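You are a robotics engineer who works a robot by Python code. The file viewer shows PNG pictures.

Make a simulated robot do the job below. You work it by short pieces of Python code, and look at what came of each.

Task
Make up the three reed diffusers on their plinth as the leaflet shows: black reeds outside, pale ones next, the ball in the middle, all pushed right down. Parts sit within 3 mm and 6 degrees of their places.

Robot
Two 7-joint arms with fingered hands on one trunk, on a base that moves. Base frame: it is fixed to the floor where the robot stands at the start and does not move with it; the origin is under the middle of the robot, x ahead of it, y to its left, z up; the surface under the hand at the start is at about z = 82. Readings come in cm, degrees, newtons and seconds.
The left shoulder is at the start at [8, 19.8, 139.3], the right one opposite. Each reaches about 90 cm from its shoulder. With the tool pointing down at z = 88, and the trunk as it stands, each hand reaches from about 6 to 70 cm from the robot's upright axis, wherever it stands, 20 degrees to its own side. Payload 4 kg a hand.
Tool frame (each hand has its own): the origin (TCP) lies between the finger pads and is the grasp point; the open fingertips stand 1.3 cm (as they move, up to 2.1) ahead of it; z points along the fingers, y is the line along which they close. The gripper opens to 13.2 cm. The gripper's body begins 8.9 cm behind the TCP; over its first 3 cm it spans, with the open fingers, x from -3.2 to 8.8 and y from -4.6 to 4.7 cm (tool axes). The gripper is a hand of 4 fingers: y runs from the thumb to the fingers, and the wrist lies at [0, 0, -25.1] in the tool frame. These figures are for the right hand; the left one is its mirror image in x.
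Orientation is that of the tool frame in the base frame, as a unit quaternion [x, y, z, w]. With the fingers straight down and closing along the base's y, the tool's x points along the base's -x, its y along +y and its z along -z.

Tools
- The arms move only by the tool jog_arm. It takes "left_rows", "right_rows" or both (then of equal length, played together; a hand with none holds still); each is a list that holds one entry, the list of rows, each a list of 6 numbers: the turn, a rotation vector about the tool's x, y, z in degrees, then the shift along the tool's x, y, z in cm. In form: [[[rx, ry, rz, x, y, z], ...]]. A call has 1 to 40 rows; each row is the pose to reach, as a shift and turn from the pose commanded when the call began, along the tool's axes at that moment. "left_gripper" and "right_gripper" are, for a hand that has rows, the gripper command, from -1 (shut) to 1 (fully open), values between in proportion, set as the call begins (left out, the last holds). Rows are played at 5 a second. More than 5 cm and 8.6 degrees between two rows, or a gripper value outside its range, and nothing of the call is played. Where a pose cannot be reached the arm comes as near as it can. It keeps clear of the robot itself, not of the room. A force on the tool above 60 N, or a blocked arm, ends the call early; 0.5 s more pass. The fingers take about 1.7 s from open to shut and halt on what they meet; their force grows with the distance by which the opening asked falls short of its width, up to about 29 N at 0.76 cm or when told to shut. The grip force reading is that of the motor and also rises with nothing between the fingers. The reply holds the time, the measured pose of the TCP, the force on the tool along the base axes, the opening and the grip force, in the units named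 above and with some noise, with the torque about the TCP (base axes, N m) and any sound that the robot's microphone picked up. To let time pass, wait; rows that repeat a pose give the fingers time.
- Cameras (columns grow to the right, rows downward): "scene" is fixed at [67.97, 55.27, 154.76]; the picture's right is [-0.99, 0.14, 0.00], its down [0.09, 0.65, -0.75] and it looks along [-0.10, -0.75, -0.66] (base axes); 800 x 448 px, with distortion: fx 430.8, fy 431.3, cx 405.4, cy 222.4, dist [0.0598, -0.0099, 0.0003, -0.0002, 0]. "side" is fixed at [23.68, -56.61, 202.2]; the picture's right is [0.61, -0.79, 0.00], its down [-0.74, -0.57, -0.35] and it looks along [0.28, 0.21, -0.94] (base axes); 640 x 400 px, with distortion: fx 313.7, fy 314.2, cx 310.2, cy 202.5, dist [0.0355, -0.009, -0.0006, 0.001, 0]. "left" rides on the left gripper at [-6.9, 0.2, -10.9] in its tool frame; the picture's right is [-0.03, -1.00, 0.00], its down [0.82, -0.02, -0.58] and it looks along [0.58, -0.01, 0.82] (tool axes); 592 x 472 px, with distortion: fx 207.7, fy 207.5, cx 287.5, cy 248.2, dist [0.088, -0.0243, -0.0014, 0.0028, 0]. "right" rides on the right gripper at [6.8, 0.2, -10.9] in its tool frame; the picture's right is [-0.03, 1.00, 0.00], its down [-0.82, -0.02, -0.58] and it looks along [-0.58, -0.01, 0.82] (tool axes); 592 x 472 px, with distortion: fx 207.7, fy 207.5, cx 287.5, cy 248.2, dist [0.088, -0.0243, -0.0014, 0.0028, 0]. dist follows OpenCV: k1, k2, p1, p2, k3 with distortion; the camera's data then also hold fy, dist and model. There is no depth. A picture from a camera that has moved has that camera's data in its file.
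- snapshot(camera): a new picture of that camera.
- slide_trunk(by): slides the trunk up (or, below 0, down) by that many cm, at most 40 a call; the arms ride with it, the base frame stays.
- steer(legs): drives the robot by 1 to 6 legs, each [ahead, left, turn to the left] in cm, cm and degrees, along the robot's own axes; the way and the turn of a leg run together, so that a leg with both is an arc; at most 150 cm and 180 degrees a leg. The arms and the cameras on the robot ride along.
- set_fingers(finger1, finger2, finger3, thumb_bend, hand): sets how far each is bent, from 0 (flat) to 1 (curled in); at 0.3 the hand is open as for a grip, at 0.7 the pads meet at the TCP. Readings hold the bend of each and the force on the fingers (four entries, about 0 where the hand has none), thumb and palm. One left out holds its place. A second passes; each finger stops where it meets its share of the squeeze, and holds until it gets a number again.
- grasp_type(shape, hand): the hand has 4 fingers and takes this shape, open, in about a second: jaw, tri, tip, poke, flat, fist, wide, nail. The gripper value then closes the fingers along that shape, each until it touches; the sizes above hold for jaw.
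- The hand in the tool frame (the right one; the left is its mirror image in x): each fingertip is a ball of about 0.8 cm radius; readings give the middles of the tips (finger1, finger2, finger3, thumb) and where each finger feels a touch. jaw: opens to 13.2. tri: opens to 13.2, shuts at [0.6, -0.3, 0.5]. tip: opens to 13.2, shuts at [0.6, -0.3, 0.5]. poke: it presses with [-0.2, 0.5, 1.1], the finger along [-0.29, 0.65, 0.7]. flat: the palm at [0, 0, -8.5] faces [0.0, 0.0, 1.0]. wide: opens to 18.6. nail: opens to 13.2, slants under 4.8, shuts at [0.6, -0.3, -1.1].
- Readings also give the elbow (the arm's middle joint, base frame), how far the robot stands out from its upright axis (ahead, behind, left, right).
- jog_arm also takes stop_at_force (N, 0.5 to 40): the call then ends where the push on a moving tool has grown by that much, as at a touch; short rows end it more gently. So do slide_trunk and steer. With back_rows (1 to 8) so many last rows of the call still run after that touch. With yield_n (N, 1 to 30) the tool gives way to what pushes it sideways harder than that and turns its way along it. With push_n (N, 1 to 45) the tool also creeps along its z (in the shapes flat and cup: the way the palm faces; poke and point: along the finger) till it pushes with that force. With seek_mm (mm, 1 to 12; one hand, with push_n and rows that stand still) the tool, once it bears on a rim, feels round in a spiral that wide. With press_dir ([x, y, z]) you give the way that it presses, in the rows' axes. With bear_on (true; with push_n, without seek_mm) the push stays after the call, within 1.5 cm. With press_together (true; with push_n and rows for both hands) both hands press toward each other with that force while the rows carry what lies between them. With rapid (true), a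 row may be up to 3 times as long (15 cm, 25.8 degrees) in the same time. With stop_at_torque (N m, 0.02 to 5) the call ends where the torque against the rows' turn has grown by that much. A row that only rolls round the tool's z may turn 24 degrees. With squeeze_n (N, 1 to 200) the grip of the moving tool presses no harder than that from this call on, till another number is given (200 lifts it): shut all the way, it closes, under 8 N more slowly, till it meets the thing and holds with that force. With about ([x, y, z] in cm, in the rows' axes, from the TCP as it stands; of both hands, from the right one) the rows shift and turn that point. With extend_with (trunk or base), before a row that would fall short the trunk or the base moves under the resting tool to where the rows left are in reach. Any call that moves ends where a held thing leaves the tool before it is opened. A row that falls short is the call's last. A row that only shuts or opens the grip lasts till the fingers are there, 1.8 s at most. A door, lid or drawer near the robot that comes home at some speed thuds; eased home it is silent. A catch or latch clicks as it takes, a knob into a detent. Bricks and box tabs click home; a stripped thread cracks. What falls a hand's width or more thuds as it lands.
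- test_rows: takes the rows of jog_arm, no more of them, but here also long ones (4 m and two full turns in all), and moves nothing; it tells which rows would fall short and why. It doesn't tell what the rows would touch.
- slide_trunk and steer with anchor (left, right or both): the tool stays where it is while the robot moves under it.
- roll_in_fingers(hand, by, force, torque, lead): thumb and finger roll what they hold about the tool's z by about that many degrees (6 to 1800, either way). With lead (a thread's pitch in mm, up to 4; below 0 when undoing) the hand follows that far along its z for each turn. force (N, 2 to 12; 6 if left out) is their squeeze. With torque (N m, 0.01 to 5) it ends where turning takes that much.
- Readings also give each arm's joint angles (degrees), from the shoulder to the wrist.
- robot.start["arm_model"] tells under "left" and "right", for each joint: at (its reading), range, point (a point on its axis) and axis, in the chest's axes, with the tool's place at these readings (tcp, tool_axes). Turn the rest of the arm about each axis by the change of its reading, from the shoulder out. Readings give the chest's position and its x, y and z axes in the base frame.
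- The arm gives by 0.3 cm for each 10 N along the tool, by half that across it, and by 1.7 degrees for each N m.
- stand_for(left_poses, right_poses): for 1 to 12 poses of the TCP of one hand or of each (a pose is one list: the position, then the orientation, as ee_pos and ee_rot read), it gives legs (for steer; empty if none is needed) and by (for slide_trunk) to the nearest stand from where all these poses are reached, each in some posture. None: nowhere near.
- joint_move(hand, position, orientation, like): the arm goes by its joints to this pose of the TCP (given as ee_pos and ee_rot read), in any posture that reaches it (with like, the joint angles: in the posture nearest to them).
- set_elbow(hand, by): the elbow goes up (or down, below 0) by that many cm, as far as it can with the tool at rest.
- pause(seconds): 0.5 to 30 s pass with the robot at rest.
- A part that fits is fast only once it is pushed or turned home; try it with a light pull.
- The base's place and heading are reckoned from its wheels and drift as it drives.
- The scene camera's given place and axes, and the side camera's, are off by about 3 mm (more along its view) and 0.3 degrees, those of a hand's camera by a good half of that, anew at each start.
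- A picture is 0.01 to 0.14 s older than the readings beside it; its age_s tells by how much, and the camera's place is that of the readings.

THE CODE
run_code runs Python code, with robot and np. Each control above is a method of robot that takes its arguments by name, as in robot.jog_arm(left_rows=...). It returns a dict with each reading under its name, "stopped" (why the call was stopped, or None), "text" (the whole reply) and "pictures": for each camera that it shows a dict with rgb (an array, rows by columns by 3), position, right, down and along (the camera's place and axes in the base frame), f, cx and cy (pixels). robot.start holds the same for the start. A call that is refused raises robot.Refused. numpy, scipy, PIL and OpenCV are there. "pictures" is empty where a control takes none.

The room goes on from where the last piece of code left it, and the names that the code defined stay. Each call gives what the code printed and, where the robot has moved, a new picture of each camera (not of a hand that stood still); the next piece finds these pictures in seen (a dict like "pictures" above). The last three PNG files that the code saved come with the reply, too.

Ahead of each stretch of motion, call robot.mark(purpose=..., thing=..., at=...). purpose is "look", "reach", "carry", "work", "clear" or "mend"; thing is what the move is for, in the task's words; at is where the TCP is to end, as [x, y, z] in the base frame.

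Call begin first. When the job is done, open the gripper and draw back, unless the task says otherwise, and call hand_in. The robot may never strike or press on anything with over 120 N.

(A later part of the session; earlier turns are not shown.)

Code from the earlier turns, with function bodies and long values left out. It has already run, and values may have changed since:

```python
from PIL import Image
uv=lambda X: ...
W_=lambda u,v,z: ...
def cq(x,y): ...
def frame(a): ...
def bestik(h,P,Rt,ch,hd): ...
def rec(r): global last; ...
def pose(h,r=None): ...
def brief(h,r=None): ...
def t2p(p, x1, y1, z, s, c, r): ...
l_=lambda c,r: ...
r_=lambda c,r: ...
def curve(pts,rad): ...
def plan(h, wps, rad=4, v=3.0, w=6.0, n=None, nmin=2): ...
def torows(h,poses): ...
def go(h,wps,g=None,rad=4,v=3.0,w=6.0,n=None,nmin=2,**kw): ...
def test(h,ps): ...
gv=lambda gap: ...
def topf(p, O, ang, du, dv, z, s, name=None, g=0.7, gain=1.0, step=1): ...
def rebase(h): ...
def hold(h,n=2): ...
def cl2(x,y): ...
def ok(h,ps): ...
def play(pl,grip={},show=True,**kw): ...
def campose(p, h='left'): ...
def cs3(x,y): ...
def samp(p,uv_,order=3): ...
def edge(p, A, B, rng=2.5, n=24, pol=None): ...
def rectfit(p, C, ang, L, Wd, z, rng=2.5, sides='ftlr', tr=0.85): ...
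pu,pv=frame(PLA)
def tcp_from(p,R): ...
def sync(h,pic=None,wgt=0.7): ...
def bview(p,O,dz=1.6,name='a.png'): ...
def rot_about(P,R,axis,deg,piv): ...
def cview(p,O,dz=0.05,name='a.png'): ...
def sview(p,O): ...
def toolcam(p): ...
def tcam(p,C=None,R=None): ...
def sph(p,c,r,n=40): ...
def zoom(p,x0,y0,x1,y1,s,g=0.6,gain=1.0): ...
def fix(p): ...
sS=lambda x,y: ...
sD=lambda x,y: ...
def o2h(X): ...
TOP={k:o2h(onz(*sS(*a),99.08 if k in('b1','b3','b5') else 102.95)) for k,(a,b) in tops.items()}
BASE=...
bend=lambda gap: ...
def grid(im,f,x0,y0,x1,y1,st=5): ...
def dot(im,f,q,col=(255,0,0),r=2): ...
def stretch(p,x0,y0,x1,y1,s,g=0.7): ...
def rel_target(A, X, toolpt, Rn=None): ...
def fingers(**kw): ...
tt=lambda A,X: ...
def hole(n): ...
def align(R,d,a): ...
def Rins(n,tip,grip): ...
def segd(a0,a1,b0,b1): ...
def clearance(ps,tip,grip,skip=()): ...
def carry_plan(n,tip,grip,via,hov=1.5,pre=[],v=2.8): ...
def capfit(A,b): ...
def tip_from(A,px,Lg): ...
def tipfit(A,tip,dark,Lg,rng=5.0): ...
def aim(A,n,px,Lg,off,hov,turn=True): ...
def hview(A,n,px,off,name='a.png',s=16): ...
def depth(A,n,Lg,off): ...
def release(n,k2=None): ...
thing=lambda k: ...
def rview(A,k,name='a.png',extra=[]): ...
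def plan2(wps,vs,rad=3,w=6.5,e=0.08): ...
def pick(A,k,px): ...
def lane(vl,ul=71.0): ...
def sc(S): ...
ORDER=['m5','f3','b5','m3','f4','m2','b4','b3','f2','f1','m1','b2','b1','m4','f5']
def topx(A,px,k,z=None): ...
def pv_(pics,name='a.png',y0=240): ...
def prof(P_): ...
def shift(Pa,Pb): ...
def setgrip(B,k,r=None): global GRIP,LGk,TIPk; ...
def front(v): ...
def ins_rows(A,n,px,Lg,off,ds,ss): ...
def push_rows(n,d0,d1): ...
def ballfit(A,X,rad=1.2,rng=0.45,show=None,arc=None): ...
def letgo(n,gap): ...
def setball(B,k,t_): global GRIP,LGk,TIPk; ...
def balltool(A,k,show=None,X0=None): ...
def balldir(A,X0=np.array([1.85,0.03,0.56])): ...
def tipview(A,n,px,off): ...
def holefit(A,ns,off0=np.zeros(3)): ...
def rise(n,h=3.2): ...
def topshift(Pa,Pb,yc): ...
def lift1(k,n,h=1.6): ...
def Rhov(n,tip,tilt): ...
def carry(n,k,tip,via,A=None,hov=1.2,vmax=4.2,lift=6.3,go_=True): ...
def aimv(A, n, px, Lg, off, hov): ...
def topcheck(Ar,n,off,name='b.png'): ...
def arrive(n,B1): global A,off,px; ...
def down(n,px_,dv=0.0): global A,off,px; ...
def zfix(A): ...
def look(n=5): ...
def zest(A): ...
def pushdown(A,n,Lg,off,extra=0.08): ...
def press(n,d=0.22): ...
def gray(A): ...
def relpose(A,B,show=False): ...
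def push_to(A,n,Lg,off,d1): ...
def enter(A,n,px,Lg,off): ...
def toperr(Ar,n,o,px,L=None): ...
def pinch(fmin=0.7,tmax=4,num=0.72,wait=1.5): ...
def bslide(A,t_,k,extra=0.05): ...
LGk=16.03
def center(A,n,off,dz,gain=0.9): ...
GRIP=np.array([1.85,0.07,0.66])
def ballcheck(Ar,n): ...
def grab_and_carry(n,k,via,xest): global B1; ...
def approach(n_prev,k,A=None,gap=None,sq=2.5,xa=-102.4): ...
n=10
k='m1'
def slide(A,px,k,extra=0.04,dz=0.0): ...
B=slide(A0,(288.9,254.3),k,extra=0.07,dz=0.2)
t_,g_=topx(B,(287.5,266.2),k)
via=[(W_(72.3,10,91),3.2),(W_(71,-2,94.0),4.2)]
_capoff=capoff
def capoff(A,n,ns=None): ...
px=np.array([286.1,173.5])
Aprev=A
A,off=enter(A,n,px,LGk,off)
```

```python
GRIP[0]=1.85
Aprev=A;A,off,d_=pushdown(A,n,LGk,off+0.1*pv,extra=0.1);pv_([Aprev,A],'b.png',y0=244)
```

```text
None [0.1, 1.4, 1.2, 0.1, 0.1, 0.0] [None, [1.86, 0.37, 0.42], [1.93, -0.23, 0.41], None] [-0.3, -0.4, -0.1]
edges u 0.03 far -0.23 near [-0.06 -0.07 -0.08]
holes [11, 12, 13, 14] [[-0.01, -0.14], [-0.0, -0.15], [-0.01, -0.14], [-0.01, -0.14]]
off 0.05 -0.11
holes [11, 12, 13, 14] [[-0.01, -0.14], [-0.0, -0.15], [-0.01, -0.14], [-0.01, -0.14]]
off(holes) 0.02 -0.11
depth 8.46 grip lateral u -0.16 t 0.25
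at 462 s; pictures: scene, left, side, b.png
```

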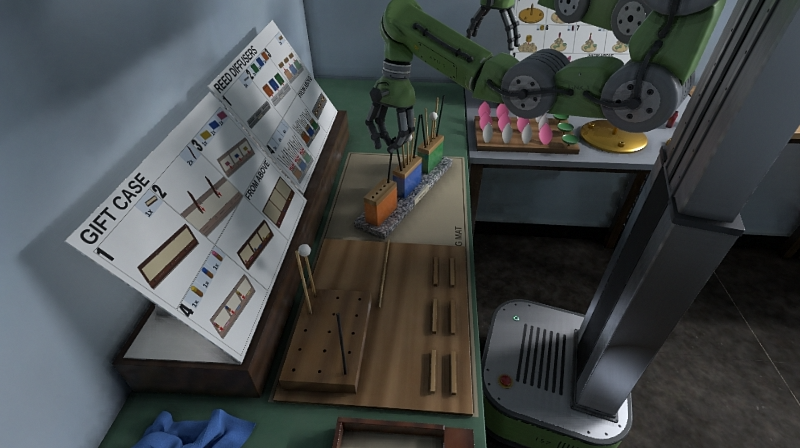

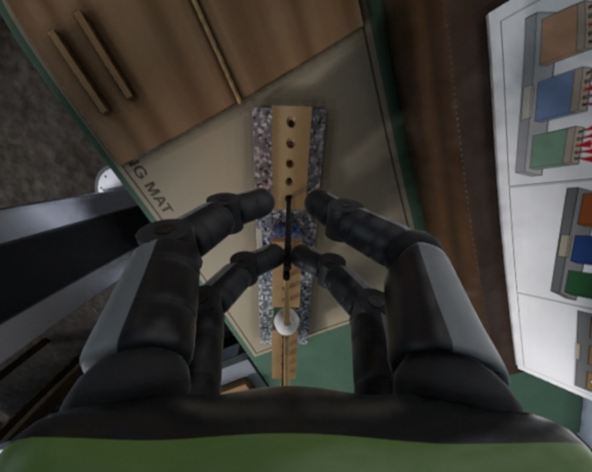

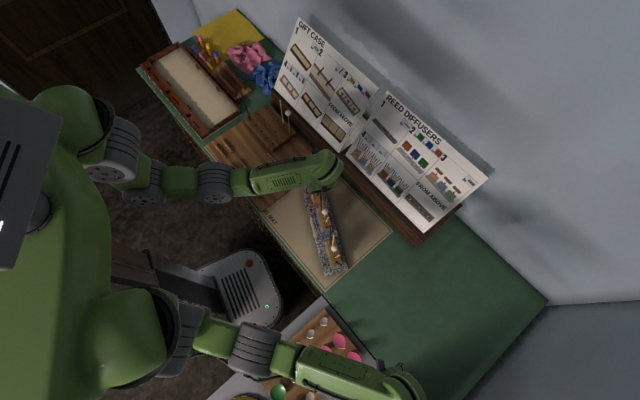

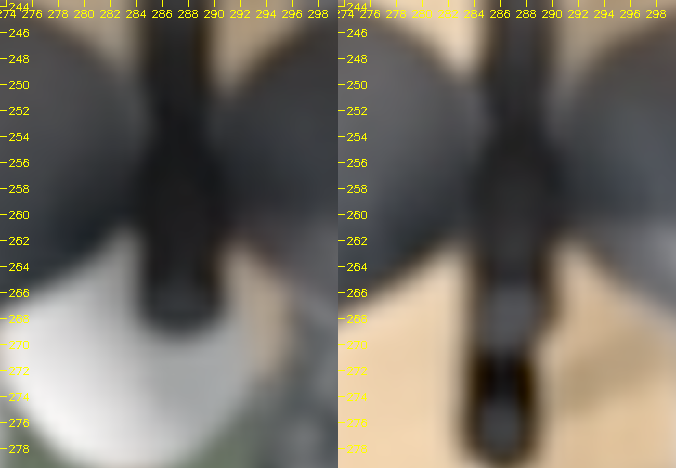

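```python
import inspect
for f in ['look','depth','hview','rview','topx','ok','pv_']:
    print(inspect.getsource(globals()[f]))
A=look(16);off=capoff(A,n);depth(A,n,LGk,off);Image.fromarray(A['rgb'].astype(np.uint8)).resize((1184,944)).save('a.png')
```

```text
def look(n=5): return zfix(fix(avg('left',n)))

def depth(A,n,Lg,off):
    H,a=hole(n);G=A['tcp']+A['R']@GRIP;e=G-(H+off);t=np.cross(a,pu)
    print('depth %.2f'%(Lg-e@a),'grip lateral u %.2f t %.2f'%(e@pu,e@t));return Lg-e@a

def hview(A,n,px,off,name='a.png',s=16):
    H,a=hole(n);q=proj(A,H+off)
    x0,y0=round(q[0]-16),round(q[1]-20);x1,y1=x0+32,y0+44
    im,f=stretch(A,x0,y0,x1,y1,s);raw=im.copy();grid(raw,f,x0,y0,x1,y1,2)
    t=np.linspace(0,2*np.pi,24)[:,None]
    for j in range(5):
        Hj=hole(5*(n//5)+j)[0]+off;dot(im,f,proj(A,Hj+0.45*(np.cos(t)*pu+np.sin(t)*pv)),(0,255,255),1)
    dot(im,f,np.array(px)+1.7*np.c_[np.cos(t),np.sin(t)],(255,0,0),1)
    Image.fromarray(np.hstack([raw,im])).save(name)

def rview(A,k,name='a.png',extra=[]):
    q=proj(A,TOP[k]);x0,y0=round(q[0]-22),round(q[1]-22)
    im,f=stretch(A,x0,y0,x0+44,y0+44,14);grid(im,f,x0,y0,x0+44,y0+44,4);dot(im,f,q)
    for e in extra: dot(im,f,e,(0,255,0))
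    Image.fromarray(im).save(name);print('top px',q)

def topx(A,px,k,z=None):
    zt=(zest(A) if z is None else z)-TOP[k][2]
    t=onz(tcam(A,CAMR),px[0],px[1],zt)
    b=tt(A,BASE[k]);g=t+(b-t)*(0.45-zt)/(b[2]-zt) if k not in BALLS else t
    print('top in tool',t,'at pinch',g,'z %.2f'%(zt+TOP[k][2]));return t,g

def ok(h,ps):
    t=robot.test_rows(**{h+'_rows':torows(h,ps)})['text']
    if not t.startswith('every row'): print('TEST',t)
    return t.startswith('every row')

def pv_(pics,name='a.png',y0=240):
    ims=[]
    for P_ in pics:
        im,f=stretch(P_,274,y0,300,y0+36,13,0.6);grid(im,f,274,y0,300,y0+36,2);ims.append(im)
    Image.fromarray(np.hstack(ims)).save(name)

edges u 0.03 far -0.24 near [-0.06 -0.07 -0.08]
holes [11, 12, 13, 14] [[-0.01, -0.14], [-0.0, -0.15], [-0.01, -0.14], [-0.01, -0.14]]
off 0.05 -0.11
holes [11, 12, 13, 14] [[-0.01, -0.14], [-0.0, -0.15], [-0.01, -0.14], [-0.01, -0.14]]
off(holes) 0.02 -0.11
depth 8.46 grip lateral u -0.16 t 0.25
at 462 s; pictures: a.png
```

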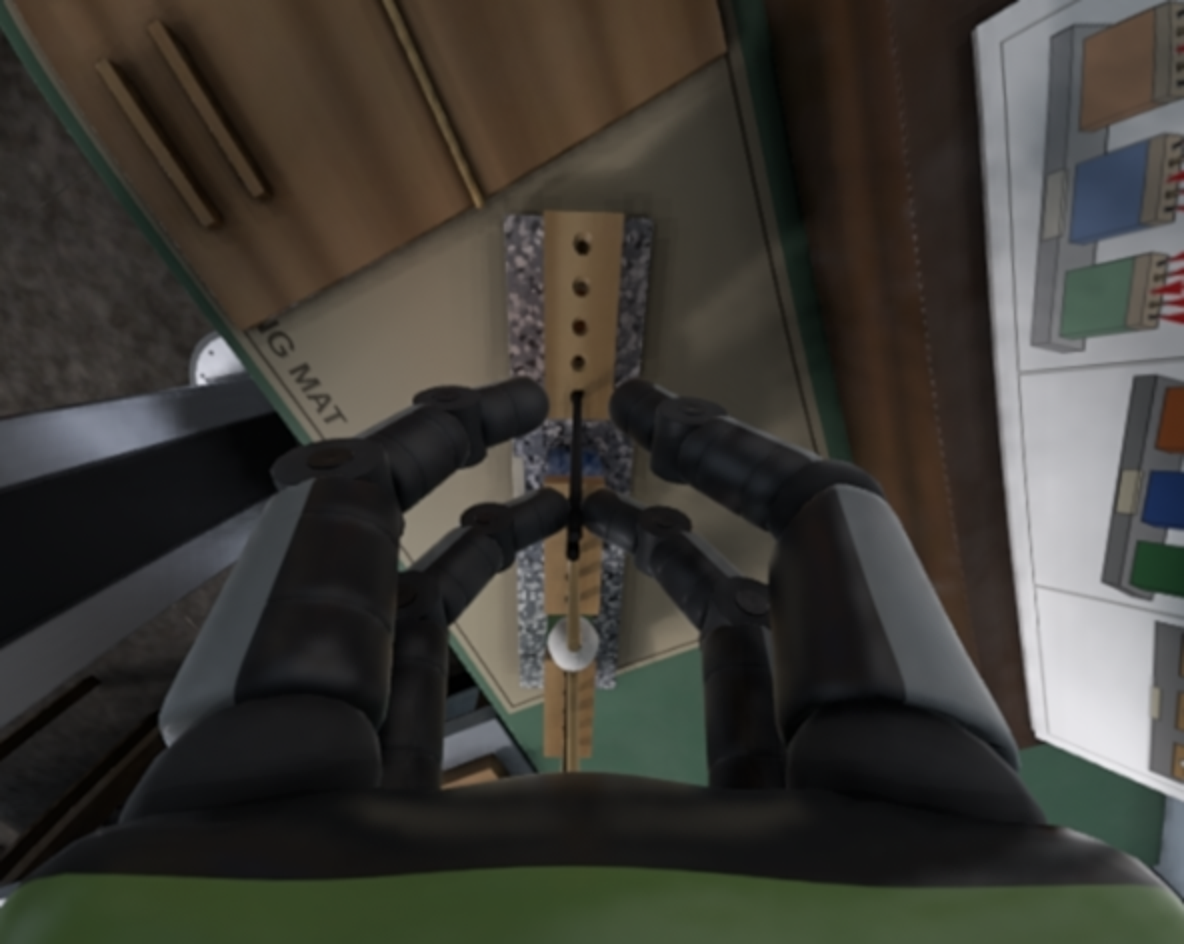

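```python
Aprev=A
A,off=center(A,n,off,0.05,gain=0.8)
pv_([Aprev,A],'b.png',y0=244);print(topshift(Aprev,A,260))
```

```text
None [0.0, 1.1, 1.1, 0.1, 0.0, 0.1] [None, [1.93, 0.19, 0.43], [1.89, -0.22, 0.35], None]
edges u 0.08 far 0.07 near [0.11 0.09 0.09]
holes [11, 12, 13, 14] [[0.05, 0.07], [0.03, 0.04], [0.03, 0.05], [0.03, 0.04]]
off 0.09 0.08
holes [11, 12, 13, 14] [[0.05, 0.07], [0.03, 0.04], [0.03, 0.05], [0.03, 0.04]]
off(holes) 0.06 0.08
depth 8.73 grip lateral u -0.04 t -0.12
(np.float64(1.88), np.float64(0.52))
at 462 s; pictures: scene, left, side, b.png
```

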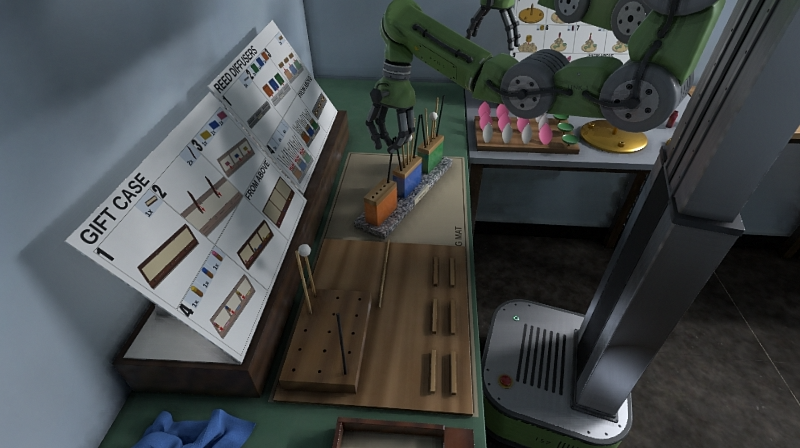

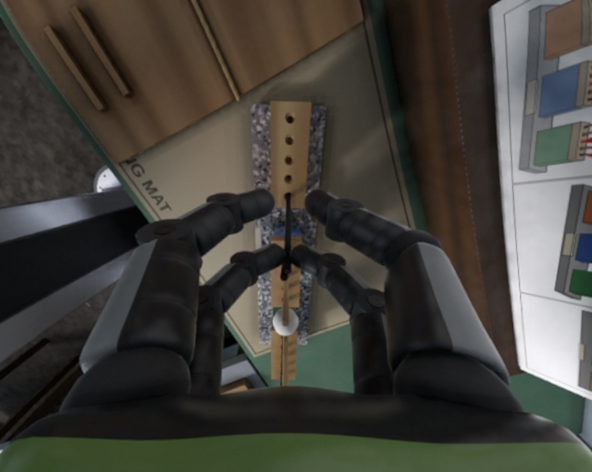

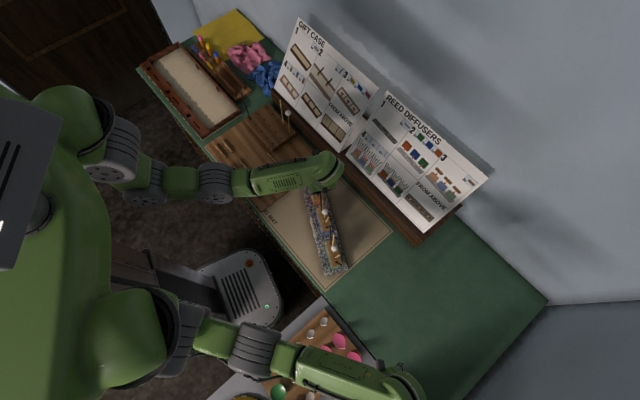

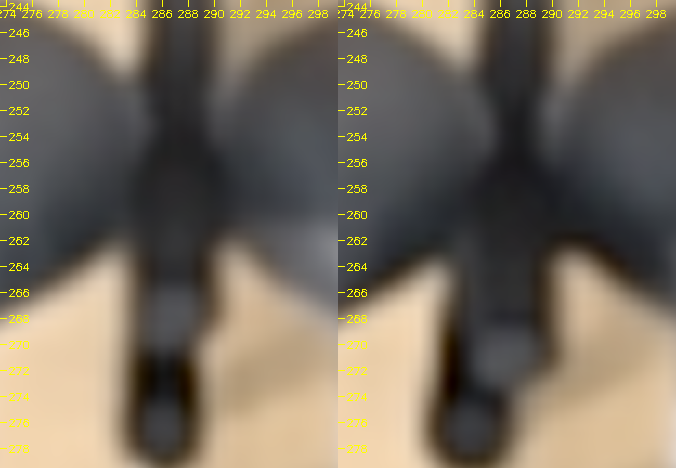

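```python
letgo(n,1.6); Ar=look(10); o=capoff(Ar,n); topcheck(Ar,n,o)
```

```text
let go 463.1 1.4 [0.1, 0.1, 0.0, 0.1, 0.0, 0.0] None
edges u 0.09 far 0.07 near [0.11 0.1  0.1 ]
holes [11, 12, 13, 14] [[0.06, 0.07], [0.03, 0.05], [0.03, 0.05], [0.03, 0.05]]
off 0.10 0.08
holes [11, 12, 13, 14] [[0.06, 0.07], [0.03, 0.05], [0.03, 0.05], [0.03, 0.05]]
off(holes) 0.07 0.08
model top px [288.34 269.24]
at 463 s; pictures: scene, left, side, b.png
```

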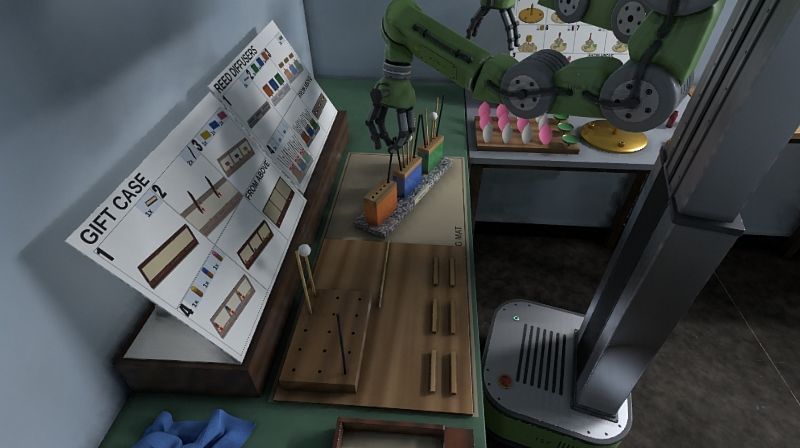

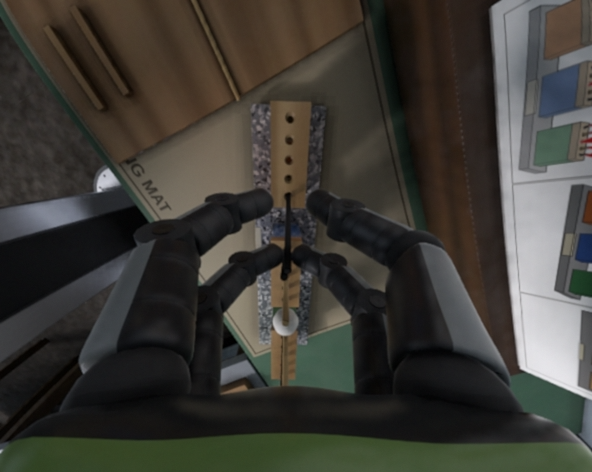

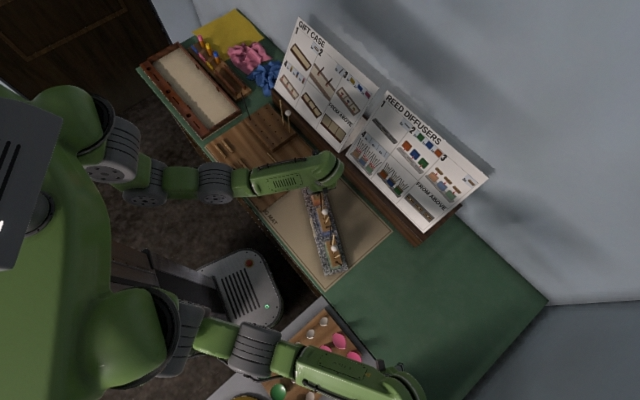

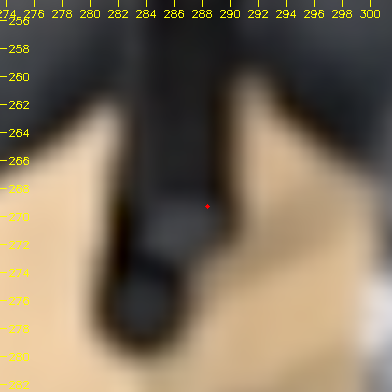

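```python
toperr(Ar,n,o,(286.5,270.8));toperr(Ar,9,o,(283.7,276.0))
for kk in ['b2','b1','f5']: print(kk,uv(TOP[kk]),uv(BASE[kk]))
print([ (i,uv(hole(i)[0]),hole(i)[1]) for i in range(10,15)])
```

```text
top error u -0.11 t -0.13 in tool [ 1.88  0.08 -1.16]
top error u -0.27 t 0.08 in tool [ 2.22  0.25 -1.25]
b2 [ 76.9   19.15 102.91] [76.96 19.1  85.7 ]
b1 [77.25 15.05 98.87] [77.02 15.1  85.7 ]
f5 [ 67.24  31.4  102.91] [67.78 31.1  85.7 ]
[(10, array([ 65.94, -17.03,  91.7 ]), array([-0.15, -0.19,  0.97])), (11, array([ 66.67, -15.47,  91.7 ]), array([-0.07, -0.1 ,  0.99])), (12, array([ 67.4 , -13.92,  91.7 ]), array([0., 0., 1.])), (13, array([ 68.12, -12.38,  91.7 ]), array([0.07, 0.1 , 0.99])), (14, array([ 68.85, -10.82,  91.7 ]), array([0.15, 0.19, 0.97]))]
at 463 s; pictures: none, as the robot has not moved
```

```python
n_prev=10;n=11;k=ORDER[n];print(k)
r=approach(n_prev,k,Ar)
if r is not None:
    A0=look(10); rview(A0,k)
```

```text
b2
left t 467.8 stop None P [ 79.34   3.39 102.42] xang -102.1 z [-0.001, 0.0044, -1.0] F [-0.2, 0.2, -0.6] gap 1.53 grip 0.0 q [31.0, 27.0, 43.7, 28.8, 136.9, 123.4, -60.1]
   err [-0.34  0.25  0.16] [0.25 0.05 0.31]
top px [290.34 256.13]
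at 468 s; pictures: scene, left, side, a.png
```

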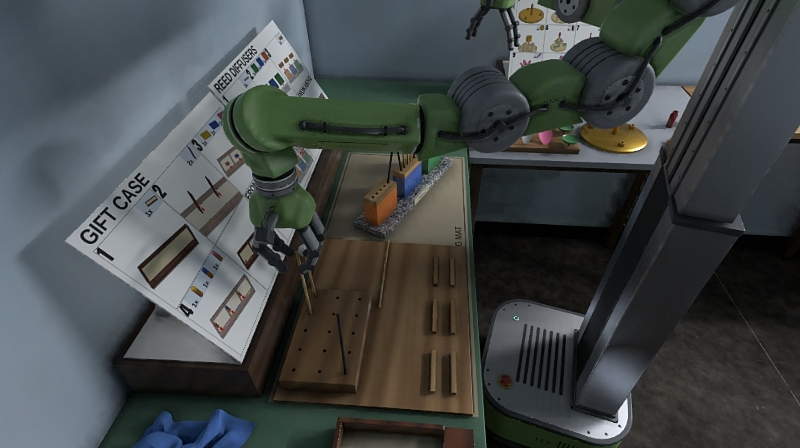

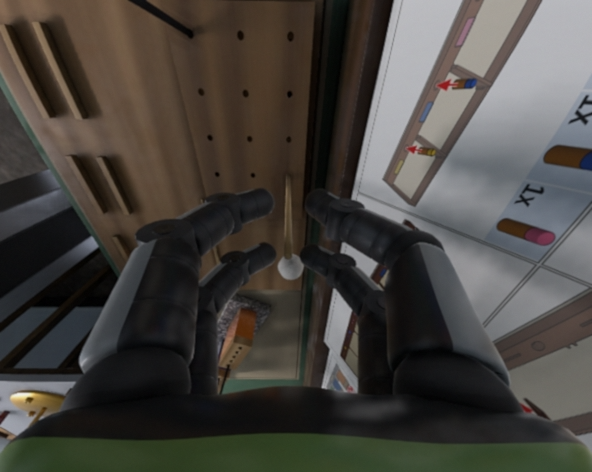

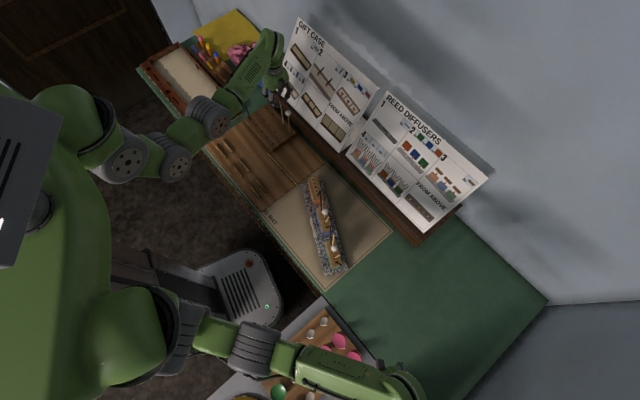

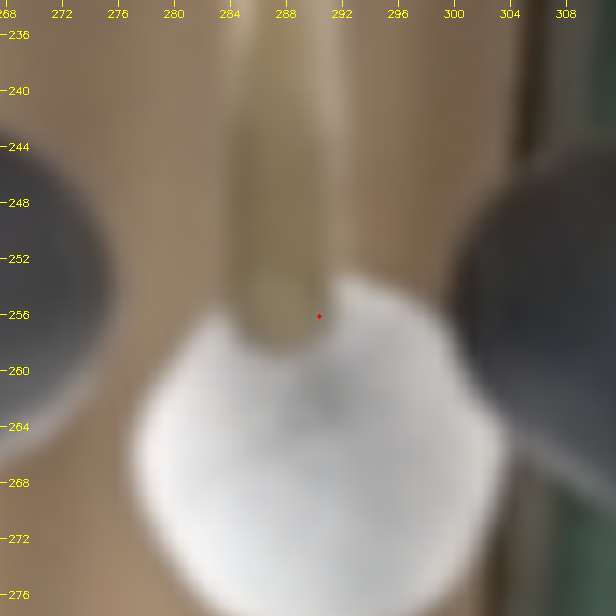

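```python
B=slide(A0,(287.7,255.8),k,extra=0.06,dz=0.0)
```

```text
top in tool [ 1.2   0.03 -0.54] at pinch [1.2  0.01 0.45] z 102.37
n 52 med res 0.13 dcam [-0.01 -0.02  0.09] rot [-0.01  0.07 -0.03] sd z 0.035
z chained 102.36 read 102.27
z 102.31 target px [287.57 263.65]
at 469 s; pictures: scene, left, side, a.png
```

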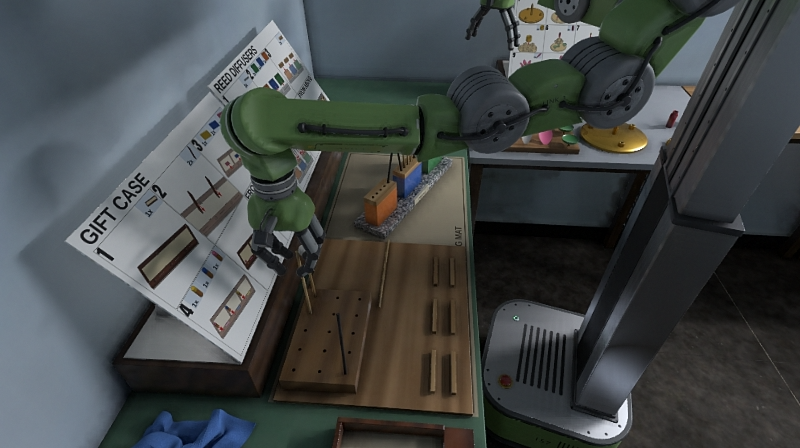

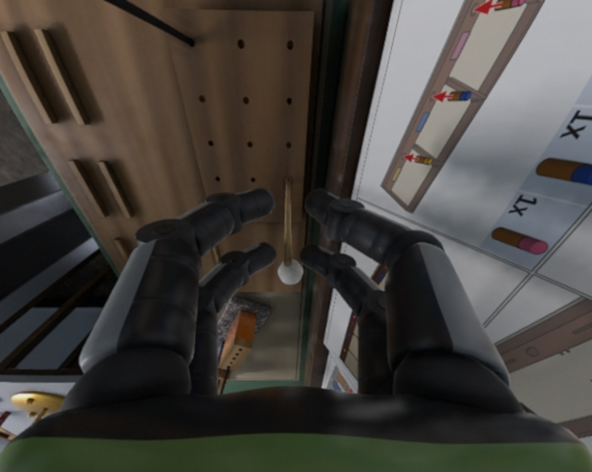

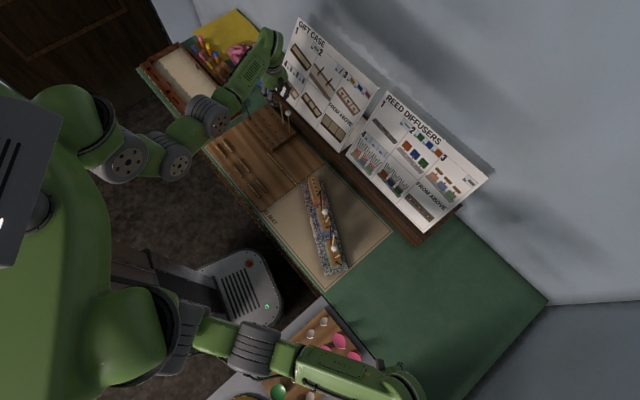

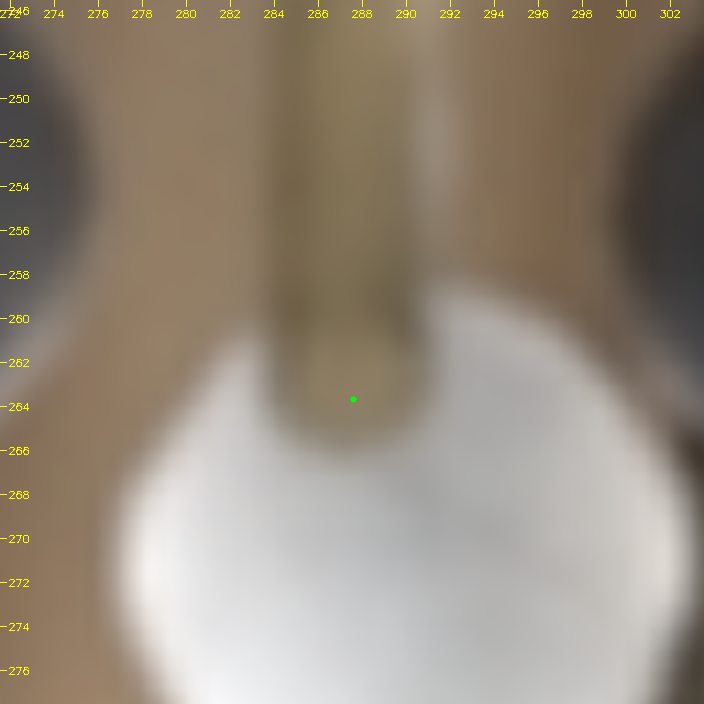

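```python
t_,g_=topx(B,(287.4,263.4),k)
via=[(W_(73.5,18.5,89.9),1.8),(W_(72.3,10,91.5),3.2),(W_(71.5,-2,94.3),3.6)]
grab_and_carry(n,k,via,g_[0])
```

```text
top in tool [ 1.75  0.03 -0.6 ] at pinch [1.76 0.02 0.45] z 102.31
pinch 471.4 0 [0.1, 1.0, 1.0, 0.1, 0.0, 0.1] [[1.86, 0.93, 0.41], [1.78, -0.96, 0.29]] [None, [1.76, 0.22, 0.4], [1.82, -0.32, 0.37], None]
x 1.777
grip [1.79 0.02 0.46] LG 18.95 tip [ 1.95 -0.21 19.4 ]
21 {'caps': 1.2, 10: 1.65, 'b1': 2.64, 9: 4.46}
left t 476.0 stop None P [ 62.89 -28.54 112.52] xang -127.0 z [0.0206, 0.0348, -0.9992] F [-0.8, -0.8, 0.3] gap 1.81 grip 0.7 q [-10.2, 2.2, 83.5, 28.1, 115.0, 150.6, -64.4]
   err [ 0.29 -0.13  0.15] [-0.06  0.3   0.53]
    ['left_touch: [-, [1.75, 0.19, 0.37], [1.77, -0.28, 0.37], -]']
[0.1, 1.1, 1.0, 0.0, 0.0, 0.1] [None, [1.75, 0.19, 0.37], [1.77, -0.28, 0.37], None]
edges u 0.02 far -0.17 near [0.22 0.09 0.14]
holes [12, 13, 14] [[0.02, -0.03], [0.01, -0.03], [0.01, -0.05]]
off 0.05 -0.00
holes [12, 13, 14] [[0.02, -0.03], [0.01, -0.03], [0.01, -0.05]]
off(holes) 0.04 -0.00
pred tip px [287.72 174.02]
at 476 s; pictures: scene, left, side, a.png, c.png, b.png
```

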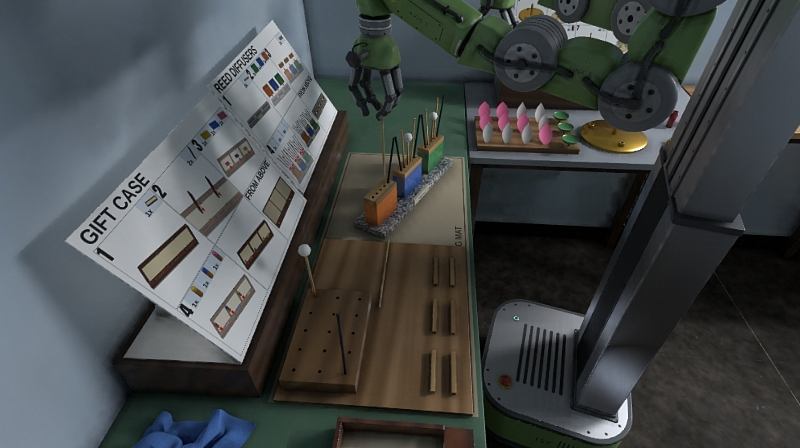

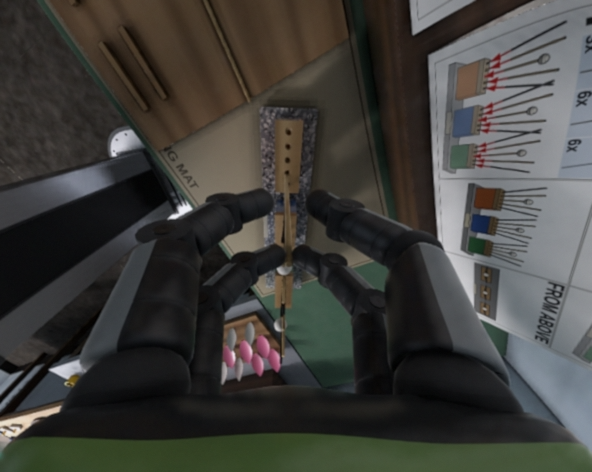

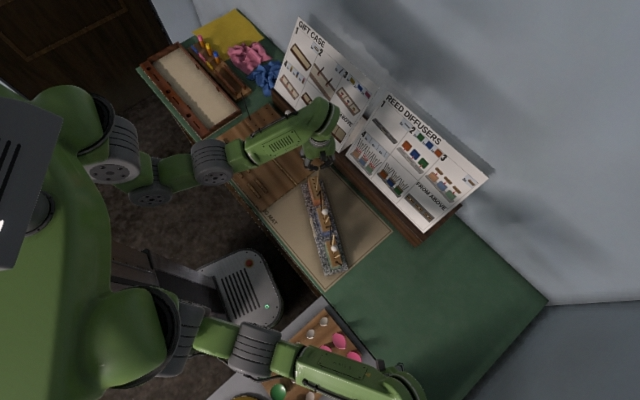

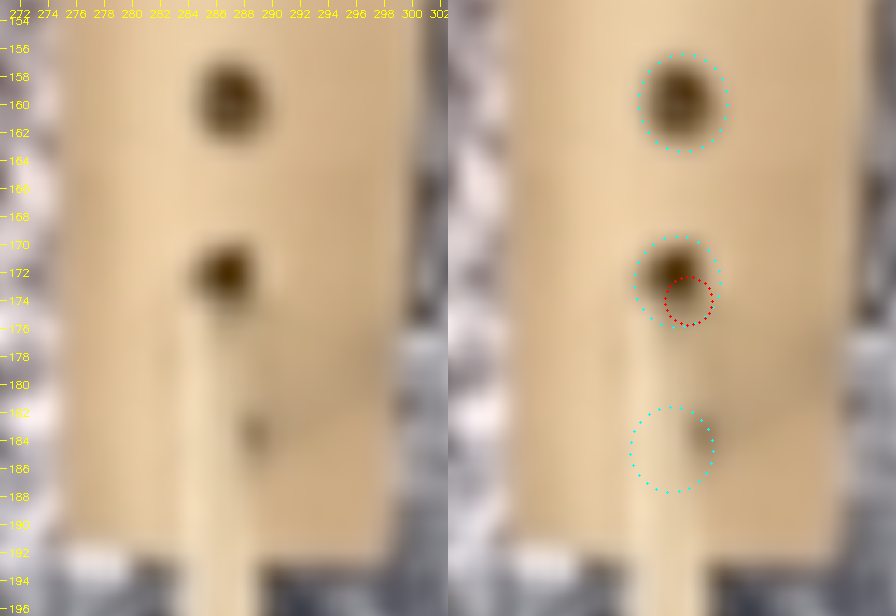

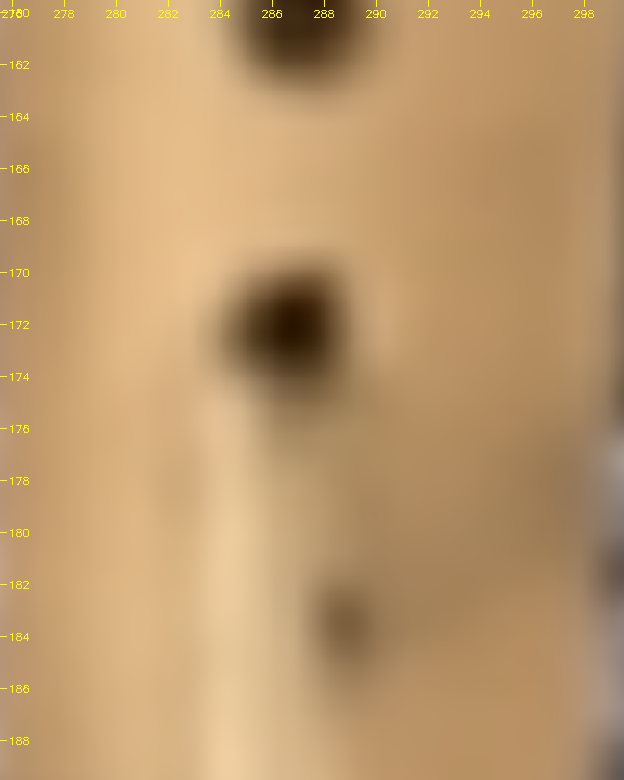

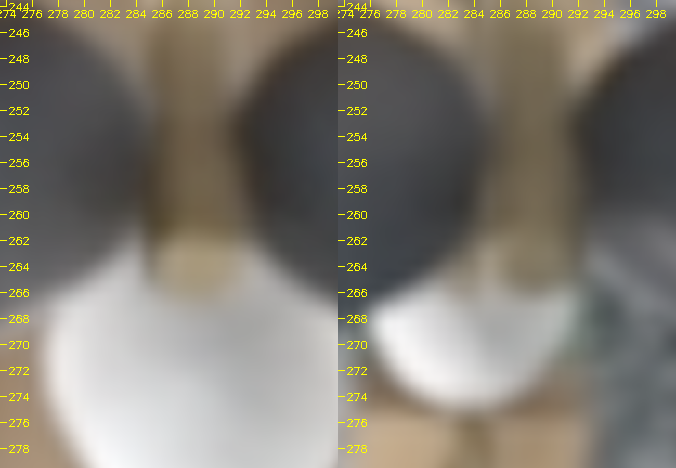

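```python
down(n,(285.3,175.3),0.0)
```

```text
tip tool [ 2.13  0.34 19.4 ] height 1.41 lateral u -0.25 v 0.00 tilt u 1.2 v -1.3
[0.1, 1.0, 1.0, 0.1, 0.0, 0.0] [None, [1.82, 0.25, 0.46], [1.76, -0.32, 0.44], None]
edges u -0.17 far -0.08 near [0.28 0.25 0.28]
holes [12, 13, 14] [[-0.03, -0.01], [-0.01, -0.03], [-0.05, -0.06]]
off -0.07 -0.00
holes [12, 13, 14] [[-0.03, -0.01], [-0.01, -0.03], [-0.05, -0.06]]
off(holes) -0.00 -0.00
tip tool [ 2.13  0.34 19.4 ] height 0.27 lateral u 0.11 v 0.06 tilt u 1.3 v -1.3
at 478 s; pictures: scene, left, side, a.png, c.png
```

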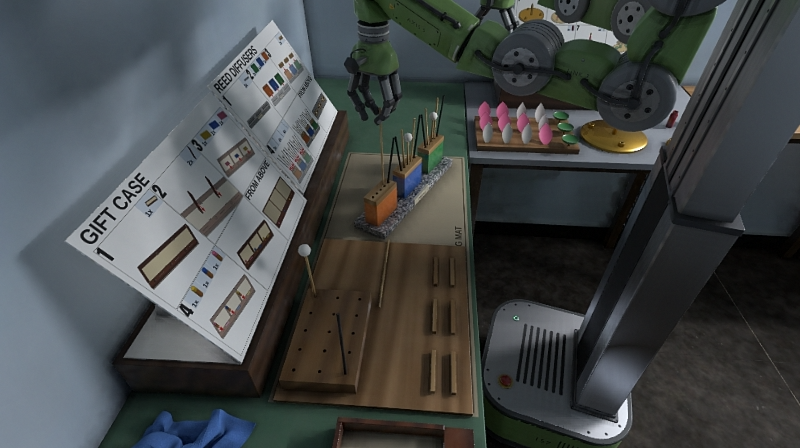

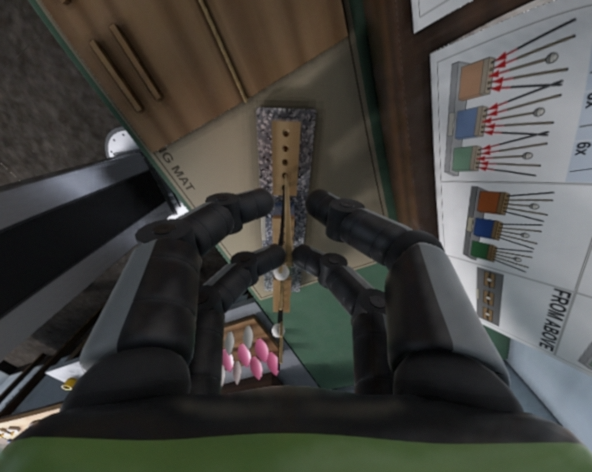

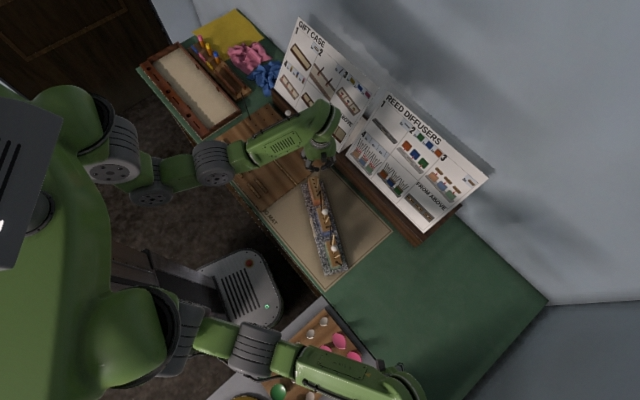

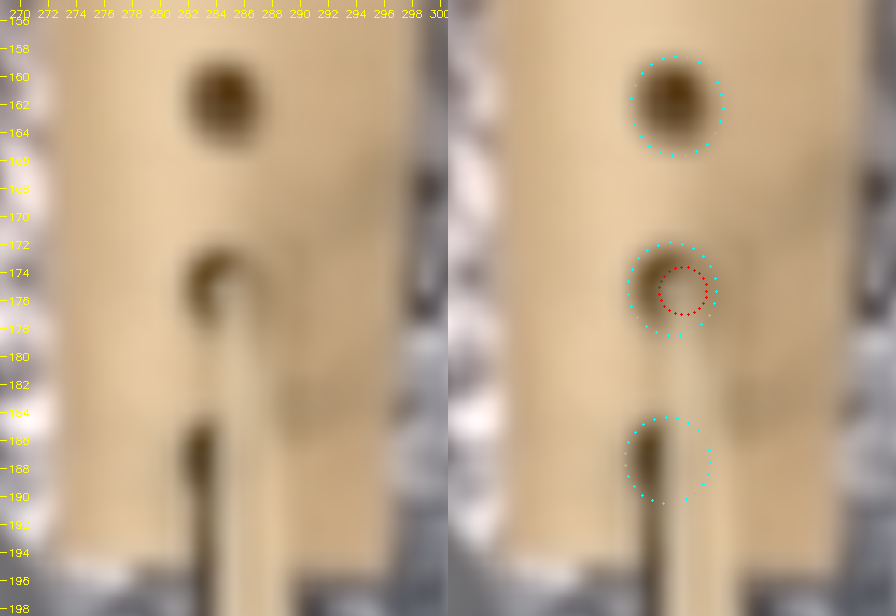

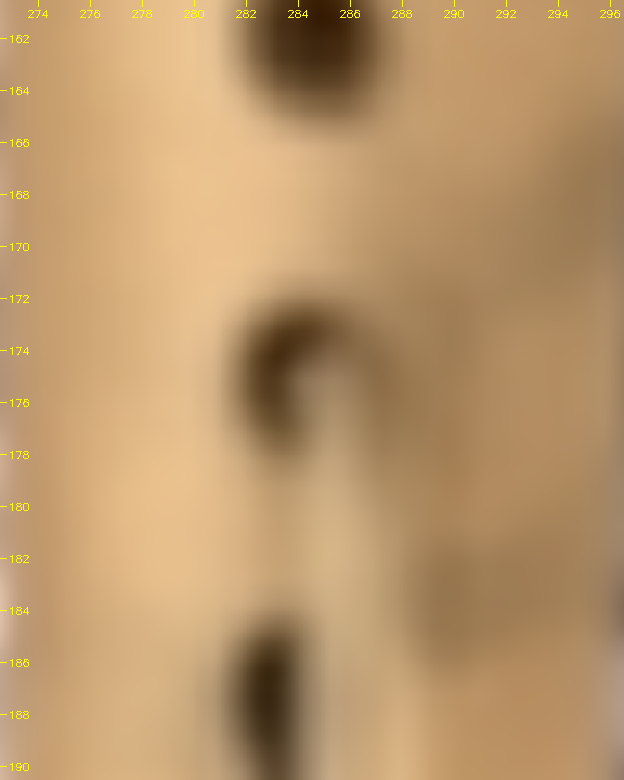

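```python
px=np.array([285.4,175.4]); Aprev=A; A,off=enter(A,n,px,LGk,off); pv_([Aprev,A],'b.png',y0=244)
```

```text
None [0.0, 0.9, 1.0, 0.1, 0.0, 0.0] [None, [1.81, 0.22, 0.43], [1.81, -0.32, 0.38], None]
edges u -0.06 far -0.09 near [0.12 0.11 0.07]
holes [12, 13, 14] [[0.02, 0.04], [0.03, 0.01], [-0.0, 0.02]]
off 0.01 0.05
holes [12, 13, 14] [[0.02, 0.04], [0.03, 0.01], [-0.0, 0.02]]
off(holes) 0.04 0.05
depth 1.57 grip lateral u -0.01 t -0.05
at 480 s; pictures: scene, left, side, a.png, b.png
```

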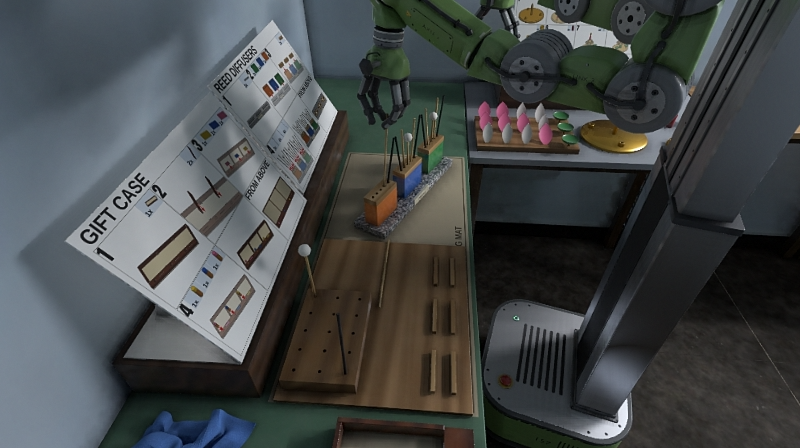

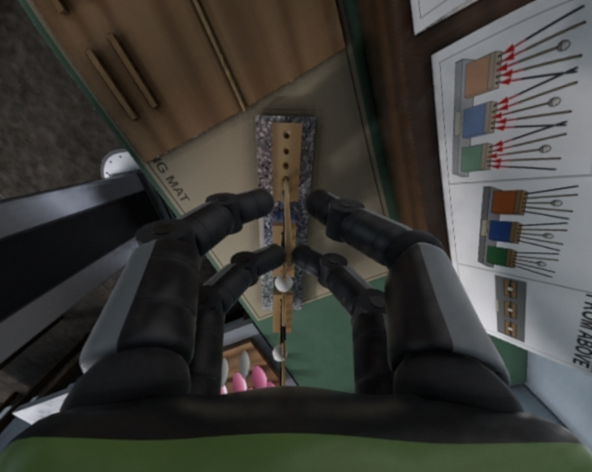

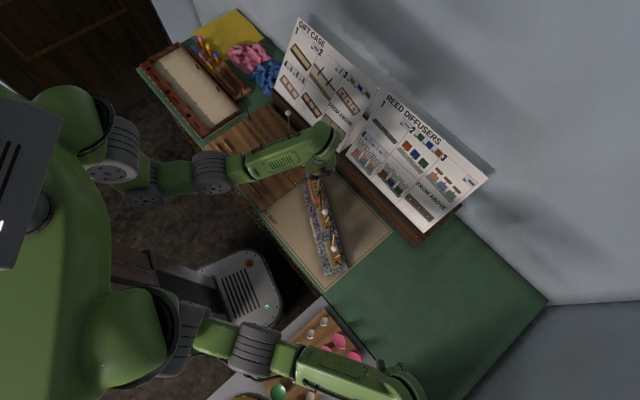

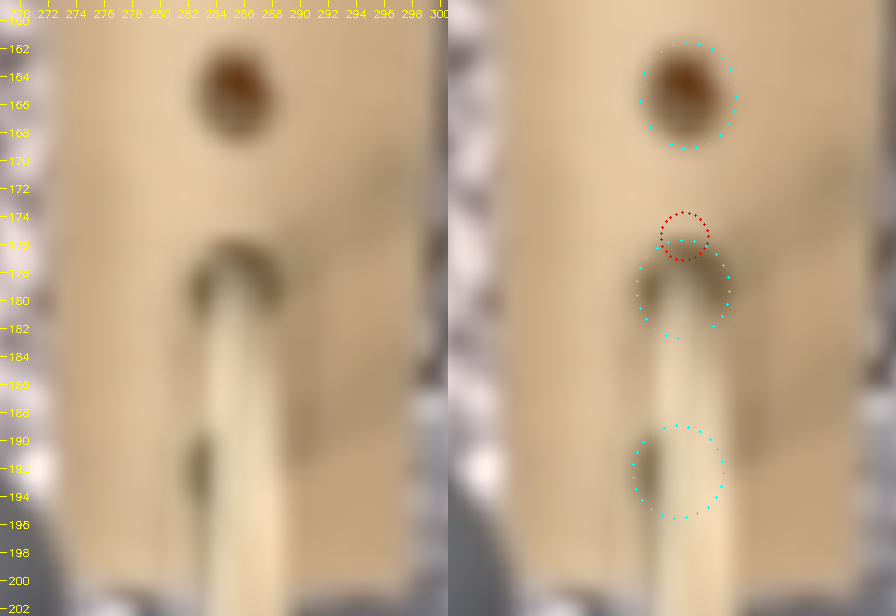

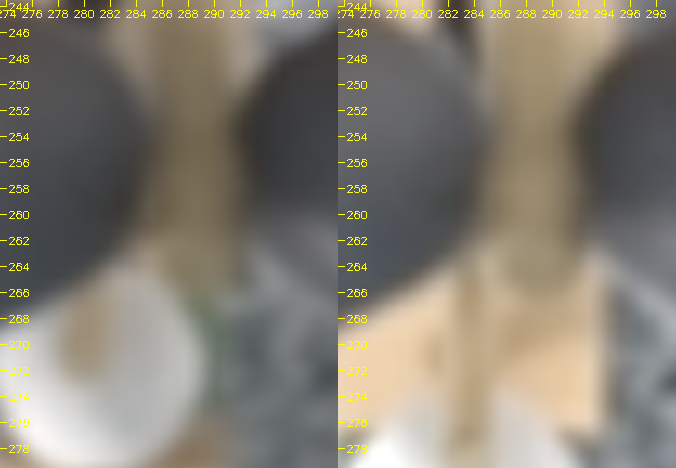

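```python
Aprev=A; A,off,d_=pushdown(A,n,LGk,off,extra=0.1); pv_([Aprev,A],'b.png',y0=244)
```

```text
None [0.0, 1.0, 1.0, 0.0, 0.1, 0.1] [None, [1.77, 0.23, 0.44], [1.8, -0.3, 0.4], None] [0.8, -0.6, 0.8]
edges u -0.05 far 0.13 near [0.22 0.24 0.23]
holes [12, 13, 14] [[-0.07, 0.1], [-0.1, 0.13], [-0.08, 0.14]]
off -0.03 0.15
holes [12, 13, 14] [[-0.07, 0.1], [-0.1, 0.13], [-0.08, 0.14]]
off(holes) -0.05 0.15
depth 8.36 grip lateral u 0.07 t 0.11
at 483 s; pictures: scene, left, side, b.png
```

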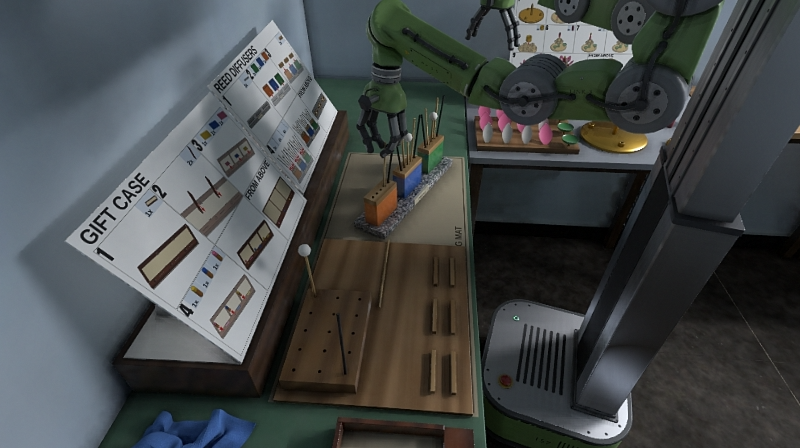

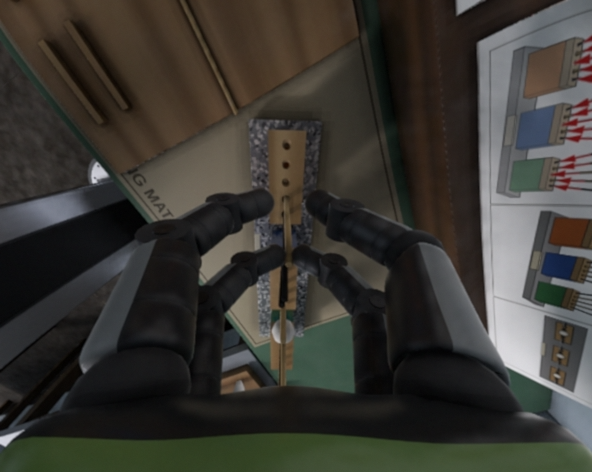

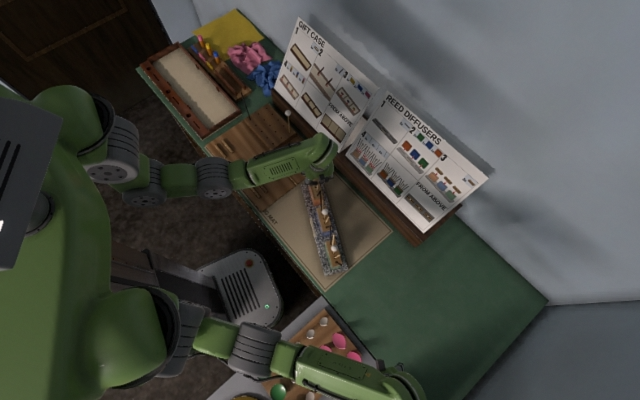

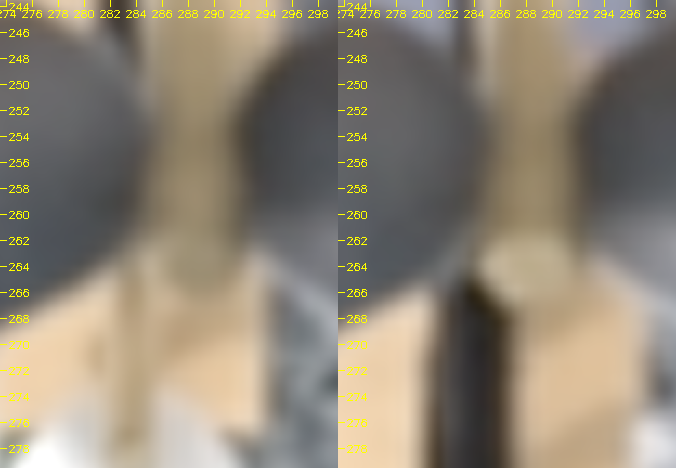

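```python
Aprev=A
A,off=center(A,n,off,0.13,gain=0.6)
pv_([Aprev,A],'b.png',y0=244)
```

```text
None [0.1, 1.1, 1.1, 0.0, 0.1, 0.0] [None, [1.64, 0.17, 0.42], [1.76, -0.28, 0.42], None]
edges u 0.07 far 0.00 near [0.11 0.14 0.12]
holes [12, 13, 14] [[0.03, -0.02], [0.04, 0.01], [0.04, 0.03]]
off 0.09 0.04
holes [12, 13, 14] [[0.03, -0.02], [0.04, 0.01], [0.04, 0.03]]
off(holes) 0.07 0.04
depth 8.50 grip lateral u -0.00 t 0.05
at 484 s; pictures: scene, side, b.png
```

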